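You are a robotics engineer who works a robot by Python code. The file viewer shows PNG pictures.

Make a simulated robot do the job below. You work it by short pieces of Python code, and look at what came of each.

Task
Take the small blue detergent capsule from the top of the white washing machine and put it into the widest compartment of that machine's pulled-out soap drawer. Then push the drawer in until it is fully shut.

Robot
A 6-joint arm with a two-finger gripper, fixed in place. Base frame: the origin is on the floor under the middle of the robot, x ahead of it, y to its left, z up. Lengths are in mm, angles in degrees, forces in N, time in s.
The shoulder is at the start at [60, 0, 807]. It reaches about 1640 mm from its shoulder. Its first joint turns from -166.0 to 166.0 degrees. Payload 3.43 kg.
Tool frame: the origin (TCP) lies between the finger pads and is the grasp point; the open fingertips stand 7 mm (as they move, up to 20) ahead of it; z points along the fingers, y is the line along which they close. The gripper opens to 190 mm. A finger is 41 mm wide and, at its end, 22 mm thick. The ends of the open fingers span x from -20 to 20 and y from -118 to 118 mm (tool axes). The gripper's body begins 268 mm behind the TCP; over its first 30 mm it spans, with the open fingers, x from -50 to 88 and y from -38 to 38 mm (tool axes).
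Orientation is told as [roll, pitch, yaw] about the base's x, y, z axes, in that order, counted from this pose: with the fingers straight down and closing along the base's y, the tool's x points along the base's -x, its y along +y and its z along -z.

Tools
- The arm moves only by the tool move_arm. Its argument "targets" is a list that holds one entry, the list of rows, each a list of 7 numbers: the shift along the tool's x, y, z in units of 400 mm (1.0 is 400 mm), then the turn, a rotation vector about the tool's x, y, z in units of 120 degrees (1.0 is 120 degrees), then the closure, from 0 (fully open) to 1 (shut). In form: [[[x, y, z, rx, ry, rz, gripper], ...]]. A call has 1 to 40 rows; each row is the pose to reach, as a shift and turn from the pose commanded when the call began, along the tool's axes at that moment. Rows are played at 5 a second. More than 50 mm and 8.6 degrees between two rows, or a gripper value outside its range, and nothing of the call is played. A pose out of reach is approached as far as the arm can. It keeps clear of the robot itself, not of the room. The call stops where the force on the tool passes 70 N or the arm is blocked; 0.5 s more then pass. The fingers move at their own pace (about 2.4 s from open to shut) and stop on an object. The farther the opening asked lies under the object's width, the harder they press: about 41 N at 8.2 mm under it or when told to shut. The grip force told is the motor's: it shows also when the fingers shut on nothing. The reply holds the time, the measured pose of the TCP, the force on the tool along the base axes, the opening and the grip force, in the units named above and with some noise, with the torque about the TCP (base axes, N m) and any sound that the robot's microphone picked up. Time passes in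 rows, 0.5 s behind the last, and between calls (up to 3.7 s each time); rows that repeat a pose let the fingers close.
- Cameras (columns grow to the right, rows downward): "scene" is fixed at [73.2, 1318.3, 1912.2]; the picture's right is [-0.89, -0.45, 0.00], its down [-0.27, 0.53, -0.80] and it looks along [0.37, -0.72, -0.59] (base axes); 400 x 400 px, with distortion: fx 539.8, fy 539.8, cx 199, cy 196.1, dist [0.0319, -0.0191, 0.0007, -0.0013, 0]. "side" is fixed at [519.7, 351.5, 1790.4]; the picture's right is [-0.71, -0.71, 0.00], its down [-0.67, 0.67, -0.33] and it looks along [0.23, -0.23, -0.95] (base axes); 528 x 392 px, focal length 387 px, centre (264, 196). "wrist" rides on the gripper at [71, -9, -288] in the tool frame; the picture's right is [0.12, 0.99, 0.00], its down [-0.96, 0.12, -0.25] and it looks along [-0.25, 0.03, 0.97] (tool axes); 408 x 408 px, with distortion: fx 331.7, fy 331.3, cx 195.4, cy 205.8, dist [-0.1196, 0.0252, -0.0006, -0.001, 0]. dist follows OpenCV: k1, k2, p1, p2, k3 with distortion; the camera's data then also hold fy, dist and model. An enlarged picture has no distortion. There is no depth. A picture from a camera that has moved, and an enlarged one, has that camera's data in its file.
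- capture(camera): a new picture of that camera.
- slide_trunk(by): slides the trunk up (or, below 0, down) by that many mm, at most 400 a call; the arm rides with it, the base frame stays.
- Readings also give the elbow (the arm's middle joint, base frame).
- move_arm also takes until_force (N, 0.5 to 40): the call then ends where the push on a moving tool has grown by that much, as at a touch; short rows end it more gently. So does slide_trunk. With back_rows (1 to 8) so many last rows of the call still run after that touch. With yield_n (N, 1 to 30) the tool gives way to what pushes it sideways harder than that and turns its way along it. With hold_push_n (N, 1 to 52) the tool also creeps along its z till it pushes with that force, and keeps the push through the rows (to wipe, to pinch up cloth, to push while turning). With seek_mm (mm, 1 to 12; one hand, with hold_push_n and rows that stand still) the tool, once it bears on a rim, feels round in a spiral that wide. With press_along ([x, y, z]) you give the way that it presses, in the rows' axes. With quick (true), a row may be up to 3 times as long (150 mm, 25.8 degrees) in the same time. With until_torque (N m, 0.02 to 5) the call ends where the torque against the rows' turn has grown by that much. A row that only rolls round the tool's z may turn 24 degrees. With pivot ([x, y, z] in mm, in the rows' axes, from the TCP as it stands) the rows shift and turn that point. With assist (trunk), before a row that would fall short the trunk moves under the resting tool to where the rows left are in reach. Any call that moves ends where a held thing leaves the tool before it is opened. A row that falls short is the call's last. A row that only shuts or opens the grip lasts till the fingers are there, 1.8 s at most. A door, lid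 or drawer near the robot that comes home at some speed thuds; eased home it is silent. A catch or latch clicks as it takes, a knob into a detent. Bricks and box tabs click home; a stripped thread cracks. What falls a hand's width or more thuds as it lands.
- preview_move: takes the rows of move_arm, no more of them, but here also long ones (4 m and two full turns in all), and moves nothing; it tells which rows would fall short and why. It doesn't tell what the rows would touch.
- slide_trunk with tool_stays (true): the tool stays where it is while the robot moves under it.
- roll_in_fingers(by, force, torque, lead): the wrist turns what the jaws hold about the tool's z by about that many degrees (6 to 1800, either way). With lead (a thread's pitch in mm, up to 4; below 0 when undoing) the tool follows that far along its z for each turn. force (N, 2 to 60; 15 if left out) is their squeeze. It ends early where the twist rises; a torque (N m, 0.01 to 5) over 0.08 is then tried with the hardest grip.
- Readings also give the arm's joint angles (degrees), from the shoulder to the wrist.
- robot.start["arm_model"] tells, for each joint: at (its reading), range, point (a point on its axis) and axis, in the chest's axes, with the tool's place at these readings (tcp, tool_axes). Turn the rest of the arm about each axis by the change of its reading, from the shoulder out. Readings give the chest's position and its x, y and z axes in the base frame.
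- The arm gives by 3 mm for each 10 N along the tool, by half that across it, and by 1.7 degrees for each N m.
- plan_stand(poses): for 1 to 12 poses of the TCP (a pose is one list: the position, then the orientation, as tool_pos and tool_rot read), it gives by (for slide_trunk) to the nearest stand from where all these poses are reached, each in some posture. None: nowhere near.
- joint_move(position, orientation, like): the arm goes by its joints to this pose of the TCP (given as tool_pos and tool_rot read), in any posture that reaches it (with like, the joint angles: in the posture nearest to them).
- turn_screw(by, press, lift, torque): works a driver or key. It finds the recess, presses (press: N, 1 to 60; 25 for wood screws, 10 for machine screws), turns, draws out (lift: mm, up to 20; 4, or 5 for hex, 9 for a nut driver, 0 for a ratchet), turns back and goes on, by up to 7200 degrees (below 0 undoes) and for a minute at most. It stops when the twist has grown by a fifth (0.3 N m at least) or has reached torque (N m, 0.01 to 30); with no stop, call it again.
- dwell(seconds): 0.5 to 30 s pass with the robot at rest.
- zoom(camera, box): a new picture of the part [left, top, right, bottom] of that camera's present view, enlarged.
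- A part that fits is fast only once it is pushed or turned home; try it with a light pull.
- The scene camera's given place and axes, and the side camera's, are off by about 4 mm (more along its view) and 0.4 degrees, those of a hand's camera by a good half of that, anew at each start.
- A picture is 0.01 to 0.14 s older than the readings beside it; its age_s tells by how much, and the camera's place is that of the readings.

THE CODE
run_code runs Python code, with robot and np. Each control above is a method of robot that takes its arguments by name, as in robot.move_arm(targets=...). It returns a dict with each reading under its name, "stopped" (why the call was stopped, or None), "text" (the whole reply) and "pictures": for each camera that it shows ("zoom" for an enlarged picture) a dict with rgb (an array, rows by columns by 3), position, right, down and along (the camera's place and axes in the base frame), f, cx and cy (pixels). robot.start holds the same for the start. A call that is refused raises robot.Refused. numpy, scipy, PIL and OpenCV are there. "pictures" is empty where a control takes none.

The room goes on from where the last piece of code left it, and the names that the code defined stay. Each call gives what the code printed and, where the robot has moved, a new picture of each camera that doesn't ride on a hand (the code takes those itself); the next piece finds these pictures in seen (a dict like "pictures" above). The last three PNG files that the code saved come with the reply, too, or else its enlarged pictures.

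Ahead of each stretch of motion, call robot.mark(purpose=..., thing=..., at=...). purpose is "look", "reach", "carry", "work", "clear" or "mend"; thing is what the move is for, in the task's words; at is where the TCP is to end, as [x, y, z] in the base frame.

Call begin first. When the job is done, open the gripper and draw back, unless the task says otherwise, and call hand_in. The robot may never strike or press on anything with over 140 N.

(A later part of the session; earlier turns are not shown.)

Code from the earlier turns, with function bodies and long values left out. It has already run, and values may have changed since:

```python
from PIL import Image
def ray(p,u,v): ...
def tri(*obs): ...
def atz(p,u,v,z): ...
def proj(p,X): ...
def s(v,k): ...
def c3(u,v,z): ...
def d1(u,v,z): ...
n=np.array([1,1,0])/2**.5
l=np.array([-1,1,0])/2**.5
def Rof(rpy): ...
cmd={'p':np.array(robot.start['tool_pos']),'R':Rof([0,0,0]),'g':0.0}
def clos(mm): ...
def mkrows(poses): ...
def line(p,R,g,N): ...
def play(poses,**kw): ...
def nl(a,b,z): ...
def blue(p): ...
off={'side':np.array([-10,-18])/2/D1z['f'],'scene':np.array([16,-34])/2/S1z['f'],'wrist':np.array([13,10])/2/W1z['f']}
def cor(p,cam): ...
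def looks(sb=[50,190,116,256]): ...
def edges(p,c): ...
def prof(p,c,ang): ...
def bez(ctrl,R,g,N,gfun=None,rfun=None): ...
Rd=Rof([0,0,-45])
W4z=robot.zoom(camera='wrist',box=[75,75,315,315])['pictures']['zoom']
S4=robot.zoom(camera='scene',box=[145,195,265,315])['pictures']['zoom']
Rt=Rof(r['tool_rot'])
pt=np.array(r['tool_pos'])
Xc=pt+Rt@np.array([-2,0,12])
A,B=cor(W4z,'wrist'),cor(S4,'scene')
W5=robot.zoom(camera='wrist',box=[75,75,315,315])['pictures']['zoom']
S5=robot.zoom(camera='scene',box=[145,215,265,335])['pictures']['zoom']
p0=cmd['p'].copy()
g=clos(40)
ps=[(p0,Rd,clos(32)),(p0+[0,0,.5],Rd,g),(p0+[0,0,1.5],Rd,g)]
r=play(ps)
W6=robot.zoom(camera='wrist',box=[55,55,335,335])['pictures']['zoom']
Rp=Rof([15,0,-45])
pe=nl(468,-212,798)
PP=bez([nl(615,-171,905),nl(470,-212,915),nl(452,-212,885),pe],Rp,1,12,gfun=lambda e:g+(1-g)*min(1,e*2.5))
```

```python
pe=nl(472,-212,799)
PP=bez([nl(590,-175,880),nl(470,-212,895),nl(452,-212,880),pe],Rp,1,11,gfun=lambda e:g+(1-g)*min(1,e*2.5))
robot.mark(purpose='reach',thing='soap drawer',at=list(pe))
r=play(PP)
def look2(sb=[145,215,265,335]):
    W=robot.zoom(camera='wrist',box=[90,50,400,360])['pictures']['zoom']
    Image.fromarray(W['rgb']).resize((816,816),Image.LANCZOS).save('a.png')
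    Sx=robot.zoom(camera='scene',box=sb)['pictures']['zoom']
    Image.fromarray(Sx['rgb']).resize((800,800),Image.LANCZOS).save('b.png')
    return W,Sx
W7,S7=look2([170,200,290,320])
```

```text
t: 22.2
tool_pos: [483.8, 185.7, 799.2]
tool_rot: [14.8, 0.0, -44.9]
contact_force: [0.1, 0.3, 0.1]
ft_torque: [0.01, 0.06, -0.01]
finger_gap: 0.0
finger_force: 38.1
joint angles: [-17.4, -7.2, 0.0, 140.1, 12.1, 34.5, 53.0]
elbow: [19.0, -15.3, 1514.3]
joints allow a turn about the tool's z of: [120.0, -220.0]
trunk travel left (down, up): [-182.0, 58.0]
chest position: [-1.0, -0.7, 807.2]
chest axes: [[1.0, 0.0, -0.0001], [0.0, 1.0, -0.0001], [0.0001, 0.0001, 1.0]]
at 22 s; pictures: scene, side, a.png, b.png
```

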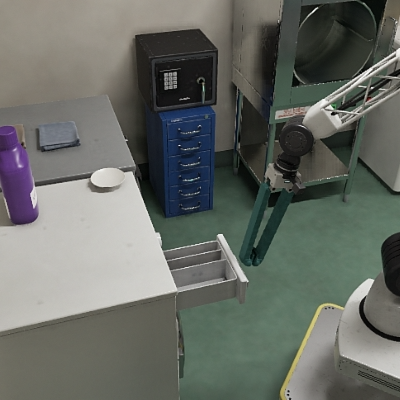

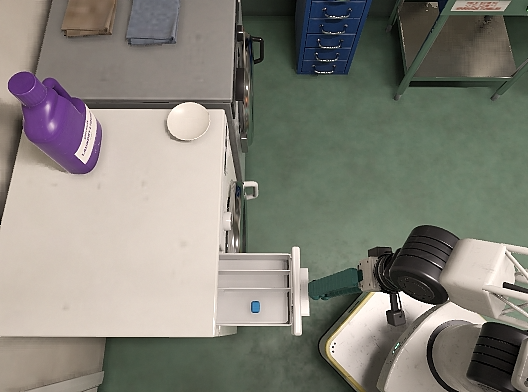

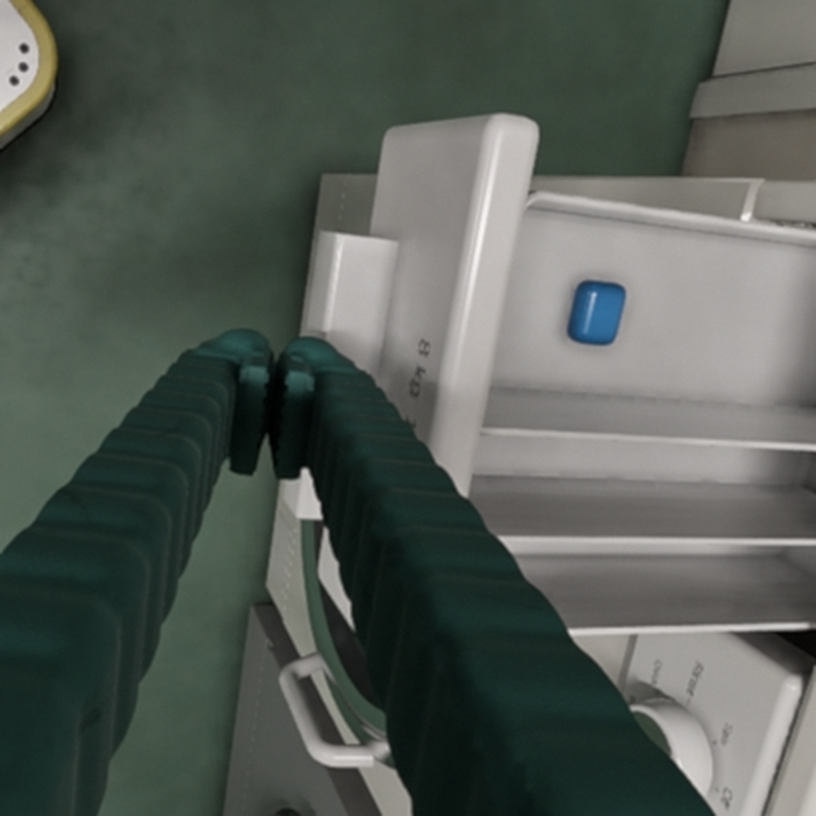

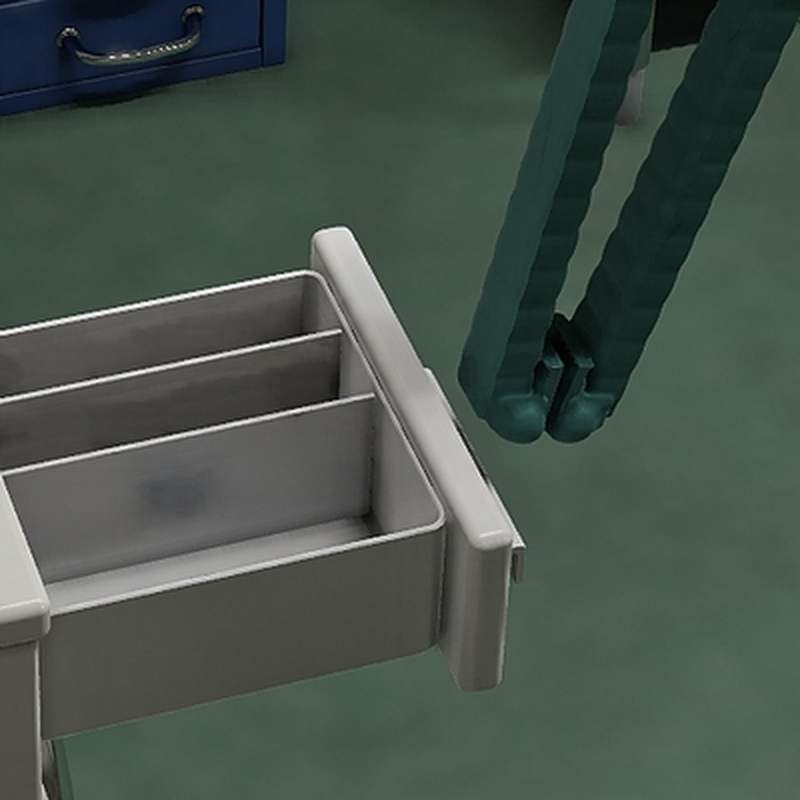

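```python
robot.mark(purpose='work',thing='soap drawer',at=list(nl(685,-212,797)))
r=play(line(nl(655,-212,797),Rp,1,17))
W8,S8=look2([130,215,250,335])
```

```text
t: 25.9
tool_pos: [612.4, 313.4, 797.6]
tool_rot: [14.8, 0.0, -44.9]
contact_force: [-1.2, -1.6, -0.5]
ft_torque: [-0.03, 0.03, -0.01]
finger_gap: 0.0
finger_force: 38.2
joint angles: [-26.5, 6.0, 0.0, 125.8, 8.2, 34.4, 65.1]
elbow: [168.7, 54.0, 1503.1]
joints allow a turn about the tool's z of: [100.0, -230.0]
trunk travel left (down, up): [-182.0, 58.0]
chest position: [-1.0, -0.7, 807.2]
chest axes: [[1.0, 0.0001, -0.0001], [-0.0001, 1.0, -0.0001], [0.0001, 0.0001, 1.0]]
at 26 s; pictures: scene, side, a.png, b.png
```

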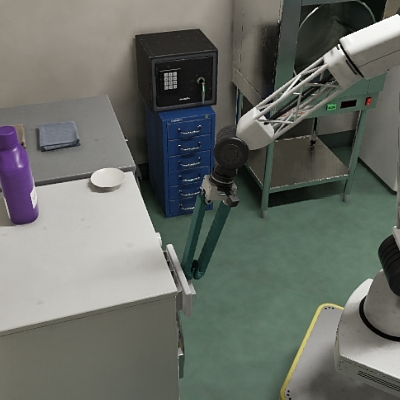

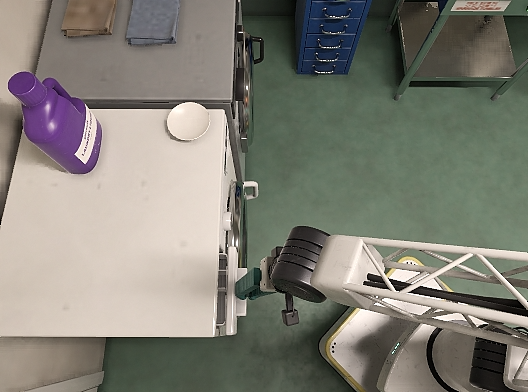

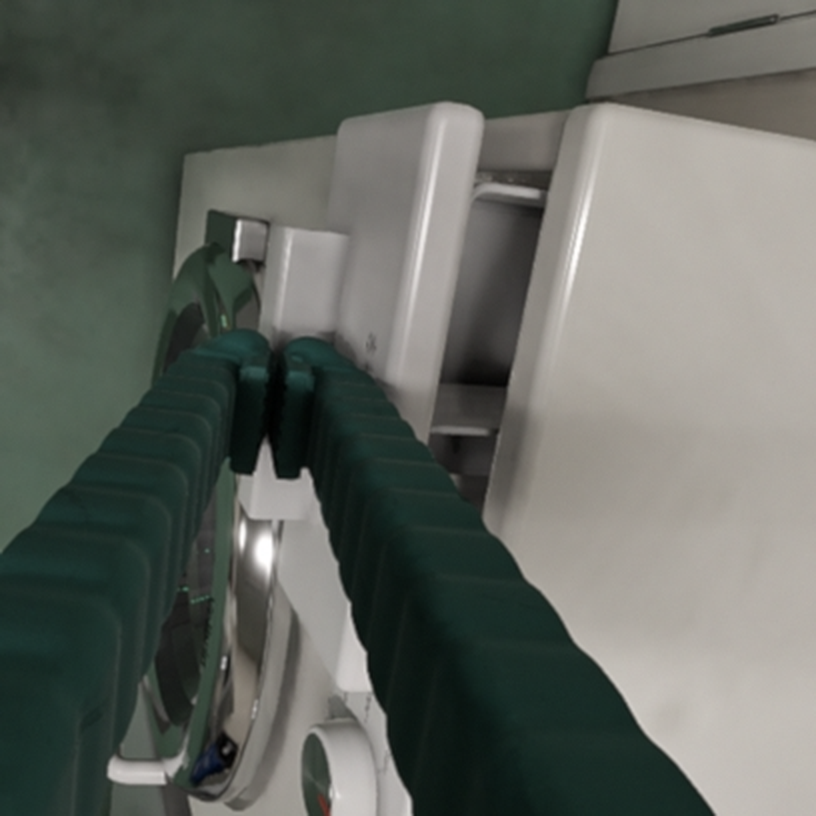

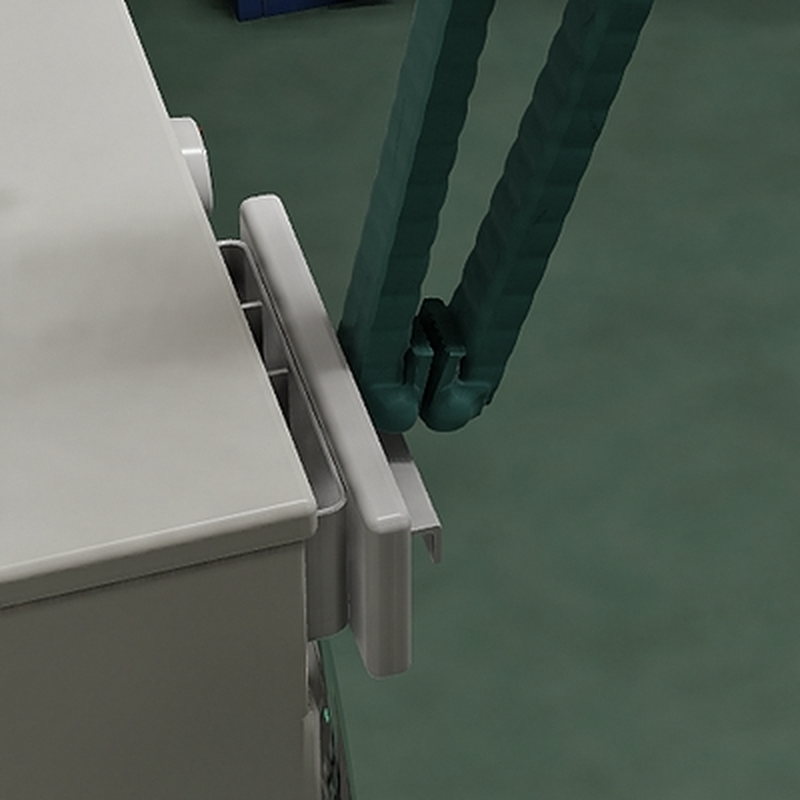

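```python
robot.mark(purpose='work',thing='soap drawer',at=list(nl(681,-212,797)))
r=play([(nl(a,-212,797),Rp,1) for a in (659,664,669,673,676,678,680,682,684,686,688,690,692,694)],until_force=15)
print(np.array(r['tool_pos'])@n)
W9,S9=look2([130,215,250,335])
D9=robot.zoom(camera='side',box=[165,205,305,345])['pictures']['zoom']
Image.fromarray(D9['rgb']).resize((1056,784),Image.LANCZOS).save('c.png')
```

```text
t: 29.1
tool_pos: [640.6, 341.6, 796.8]
tool_rot: [14.8, 0.0, -44.9]
contact_force: [-2.3, -1.0, 1.4]
ft_torque: [-0.02, -0.01, 0.04]
finger_gap: 0.0
finger_force: 38.5
joint angles: [-27.8, 8.7, 0.0, 122.3, 7.6, 35.2, 66.9]
elbow: [195.0, 73.7, 1502.4]
joints allow a turn about the tool's z of: [100.0, -240.0]
trunk travel left (down, up): [-182.0, 58.0]
chest position: [-1.0, -0.7, 807.3]
chest axes: [[1.0, 0.0, -0.0001], [0.0, 1.0, -0.0001], [0.0001, 0.0001, 1.0]]
heard: click
694.5202804814269
at 29 s; pictures: scene, side, a.png, b.png, c.png
```

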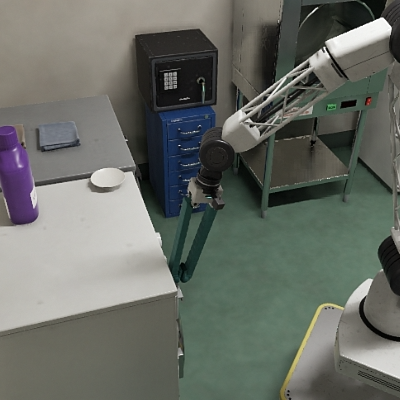

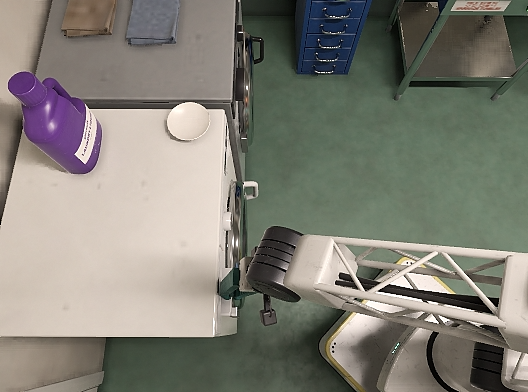

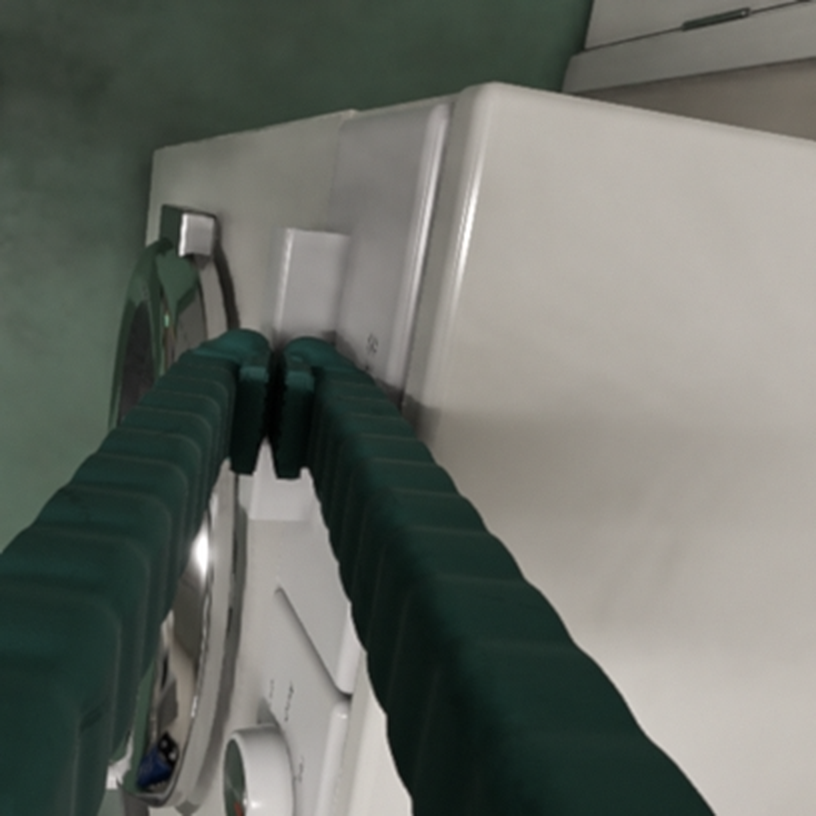

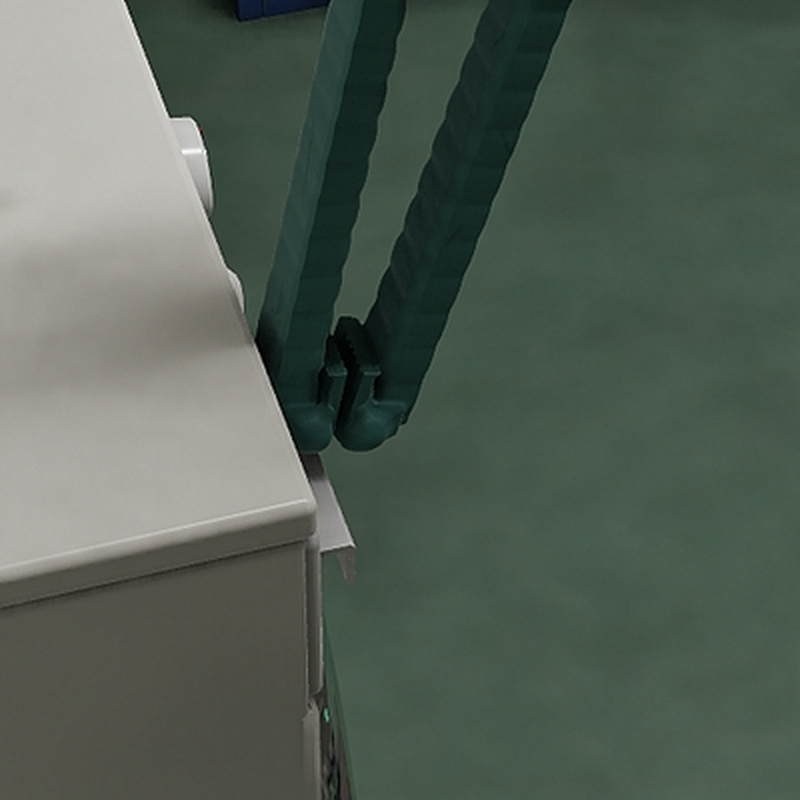

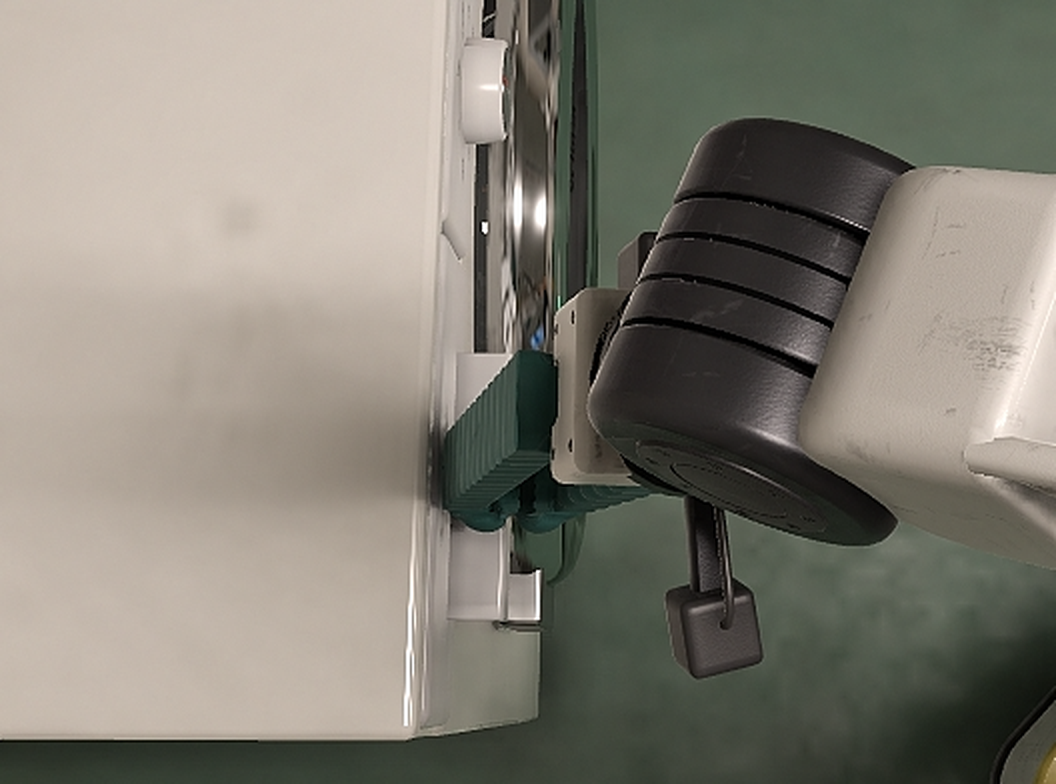

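```python
robot.mark(purpose='work',thing='soap drawer',at=list(nl(698,-212,797)))
r=play([(nl(a,-212,797),Rp,1) for a in np.arange(695.5,706,1.5)],until_force=11)
print(np.array(r['tool_pos'])@n)
W9,S9=look2([145,260,215,330])
```

```text
t: 30.5
tool_pos: [640.8, 341.9, 796.7]
tool_rot: [14.8, 0.0, -44.7]
contact_force: [-2.9, -2.0, 0.1]
ft_torque: [0.02, 0.0, 0.02]
finger_gap: 0.0
finger_force: 38.4
joint angles: [-27.8, 8.7, 0.0, 122.4, 7.6, 35.0, 66.9]
elbow: [195.0, 73.7, 1502.4]
joints allow a turn about the tool's z of: [100.0, -240.0]
trunk travel left (down, up): [-182.0, 58.0]
chest position: [-1.0, -0.7, 807.2]
chest axes: [[1.0, 0.0001, 0.0], [-0.0001, 1.0, -0.0001], [0.0, 0.0001, 1.0]]
stopped in row 5: the force on the tool changed by as much as was asked; the commanded pose now lies on the row's line, as far along as the tool got
694.8738338720201
at 30 s; pictures: scene, side, a.png, b.png
```

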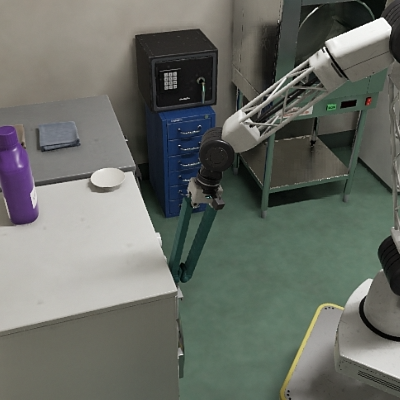

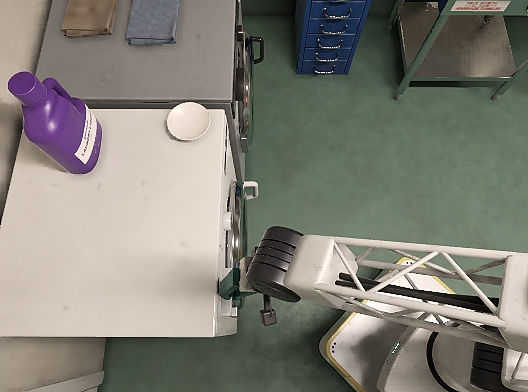

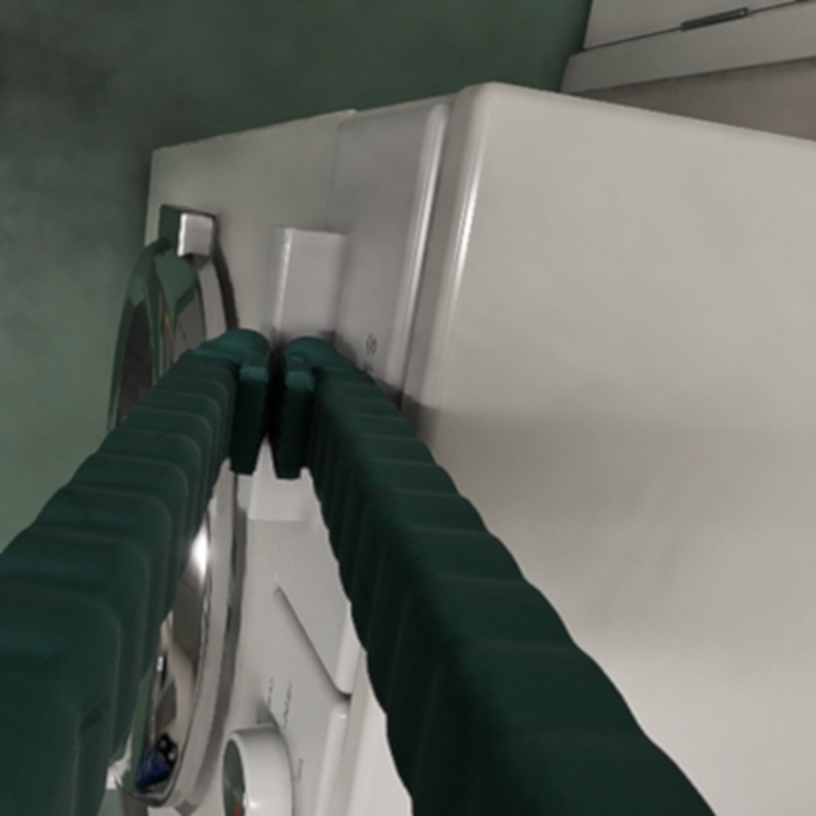

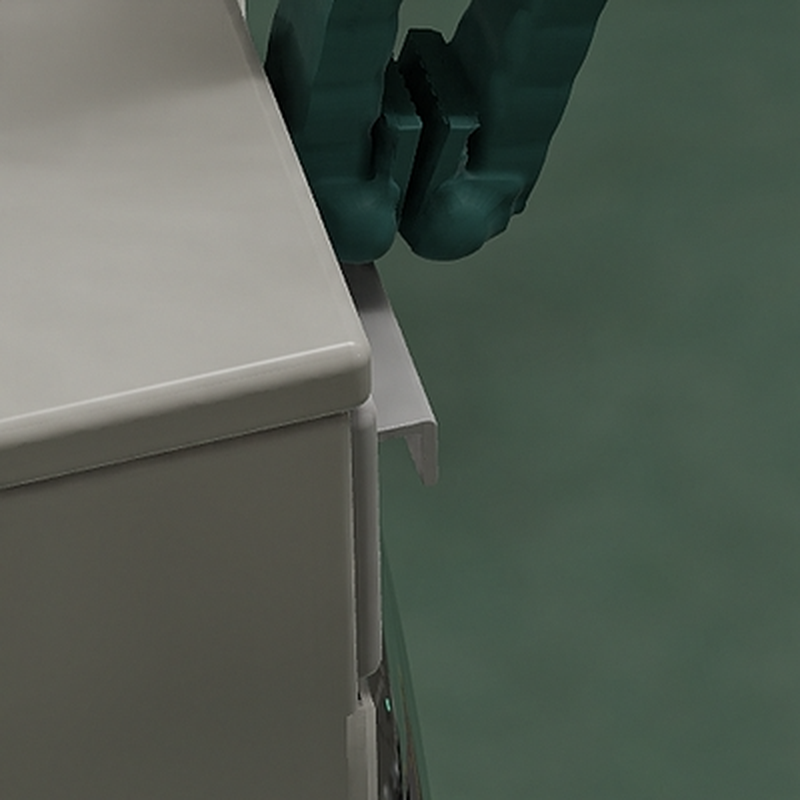

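```python
pf=nl(560,-212,960)
robot.mark(purpose='clear',thing='soap drawer',at=list(pf))
r=play(bez([nl(610,-212,805),pf],Rd,0,14,gfun=lambda e:float(np.clip(1-(e-.12)/.6,0,1))))
Sx=robot.zoom(camera='scene',box=[145,260,215,330])['pictures']['zoom']
Image.fromarray(Sx['rgb']).resize((800,800),Image.LANCZOS).save('b.png')
c=robot.capture(camera='wrist');print(c.get('finger_gap'))
Image.fromarray(c['pictures']['wrist']['rgb']).resize((816,816),Image.LANCZOS).save('a.png')
```

```text
t: 33.8
tool_pos: [543.9, 245.9, 960.3]
tool_rot: [0.2, -0.3, -45.3]
contact_force: [0.1, 0.2, -0.4]
ft_torque: [-0.02, 0.01, -0.02]
finger_gap: 190.0
finger_force: 0.1
joint angles: [-27.1, 0.0, 0.0, 111.1, -0.2, 68.7, 72.5]
elbow: [104.9, 24.3, 1514.8]
joints allow a turn about the tool's z of: [100.0, -240.0]
trunk travel left (down, up): [-182.0, 58.0]
chest position: [-1.0, -0.7, 807.2]
chest axes: [[1.0, 0.0, 0.0], [0.0, 1.0, -0.0001], [0.0, 0.0001, 1.0]]
None
at 34 s; pictures: scene, side, b.png, a.png
```

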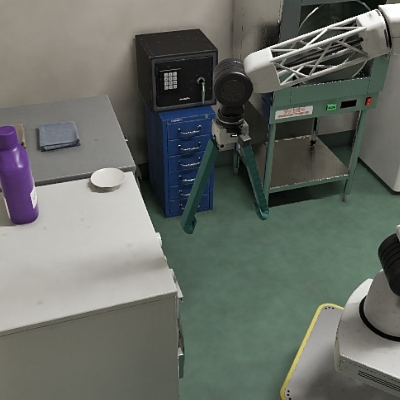

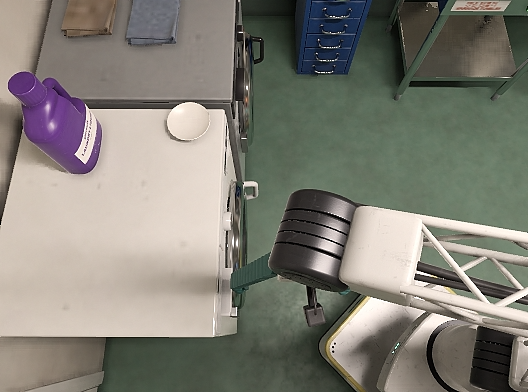

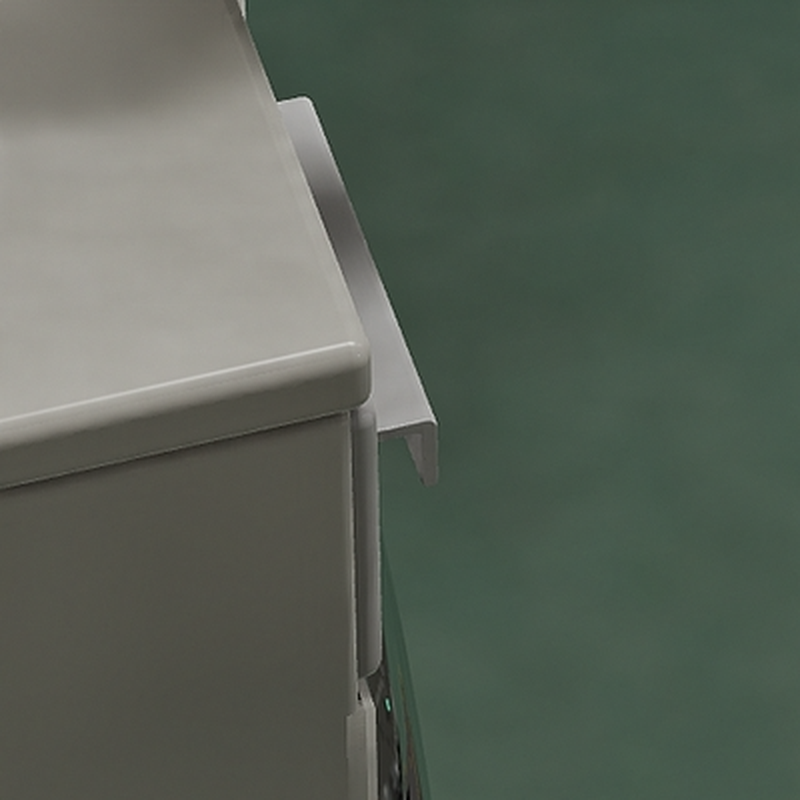

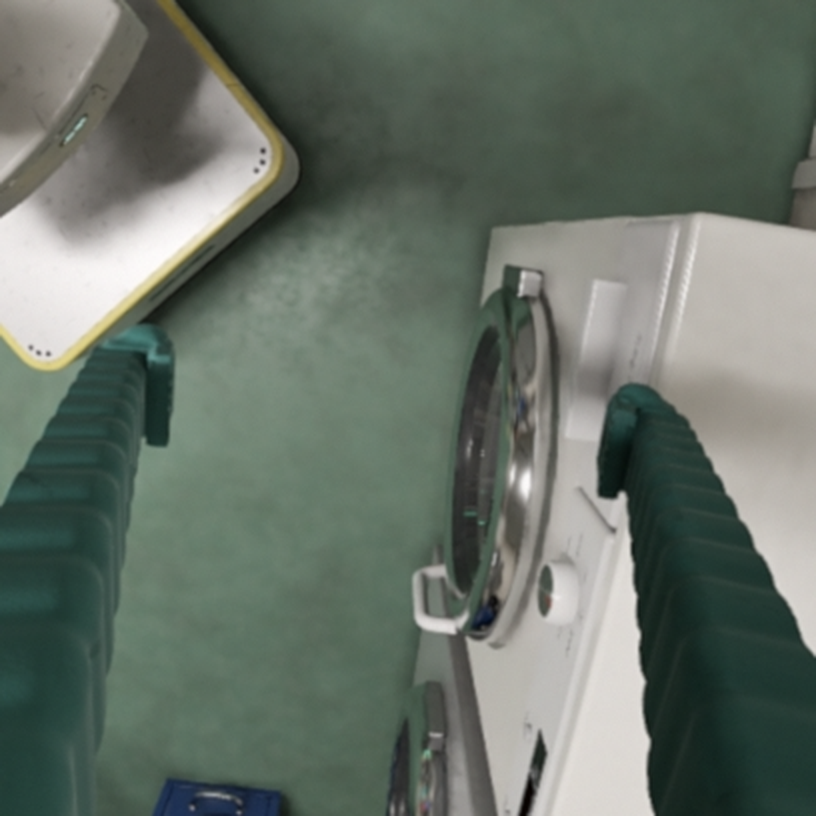

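Request:
hand_in()

```text
Handed in.
```

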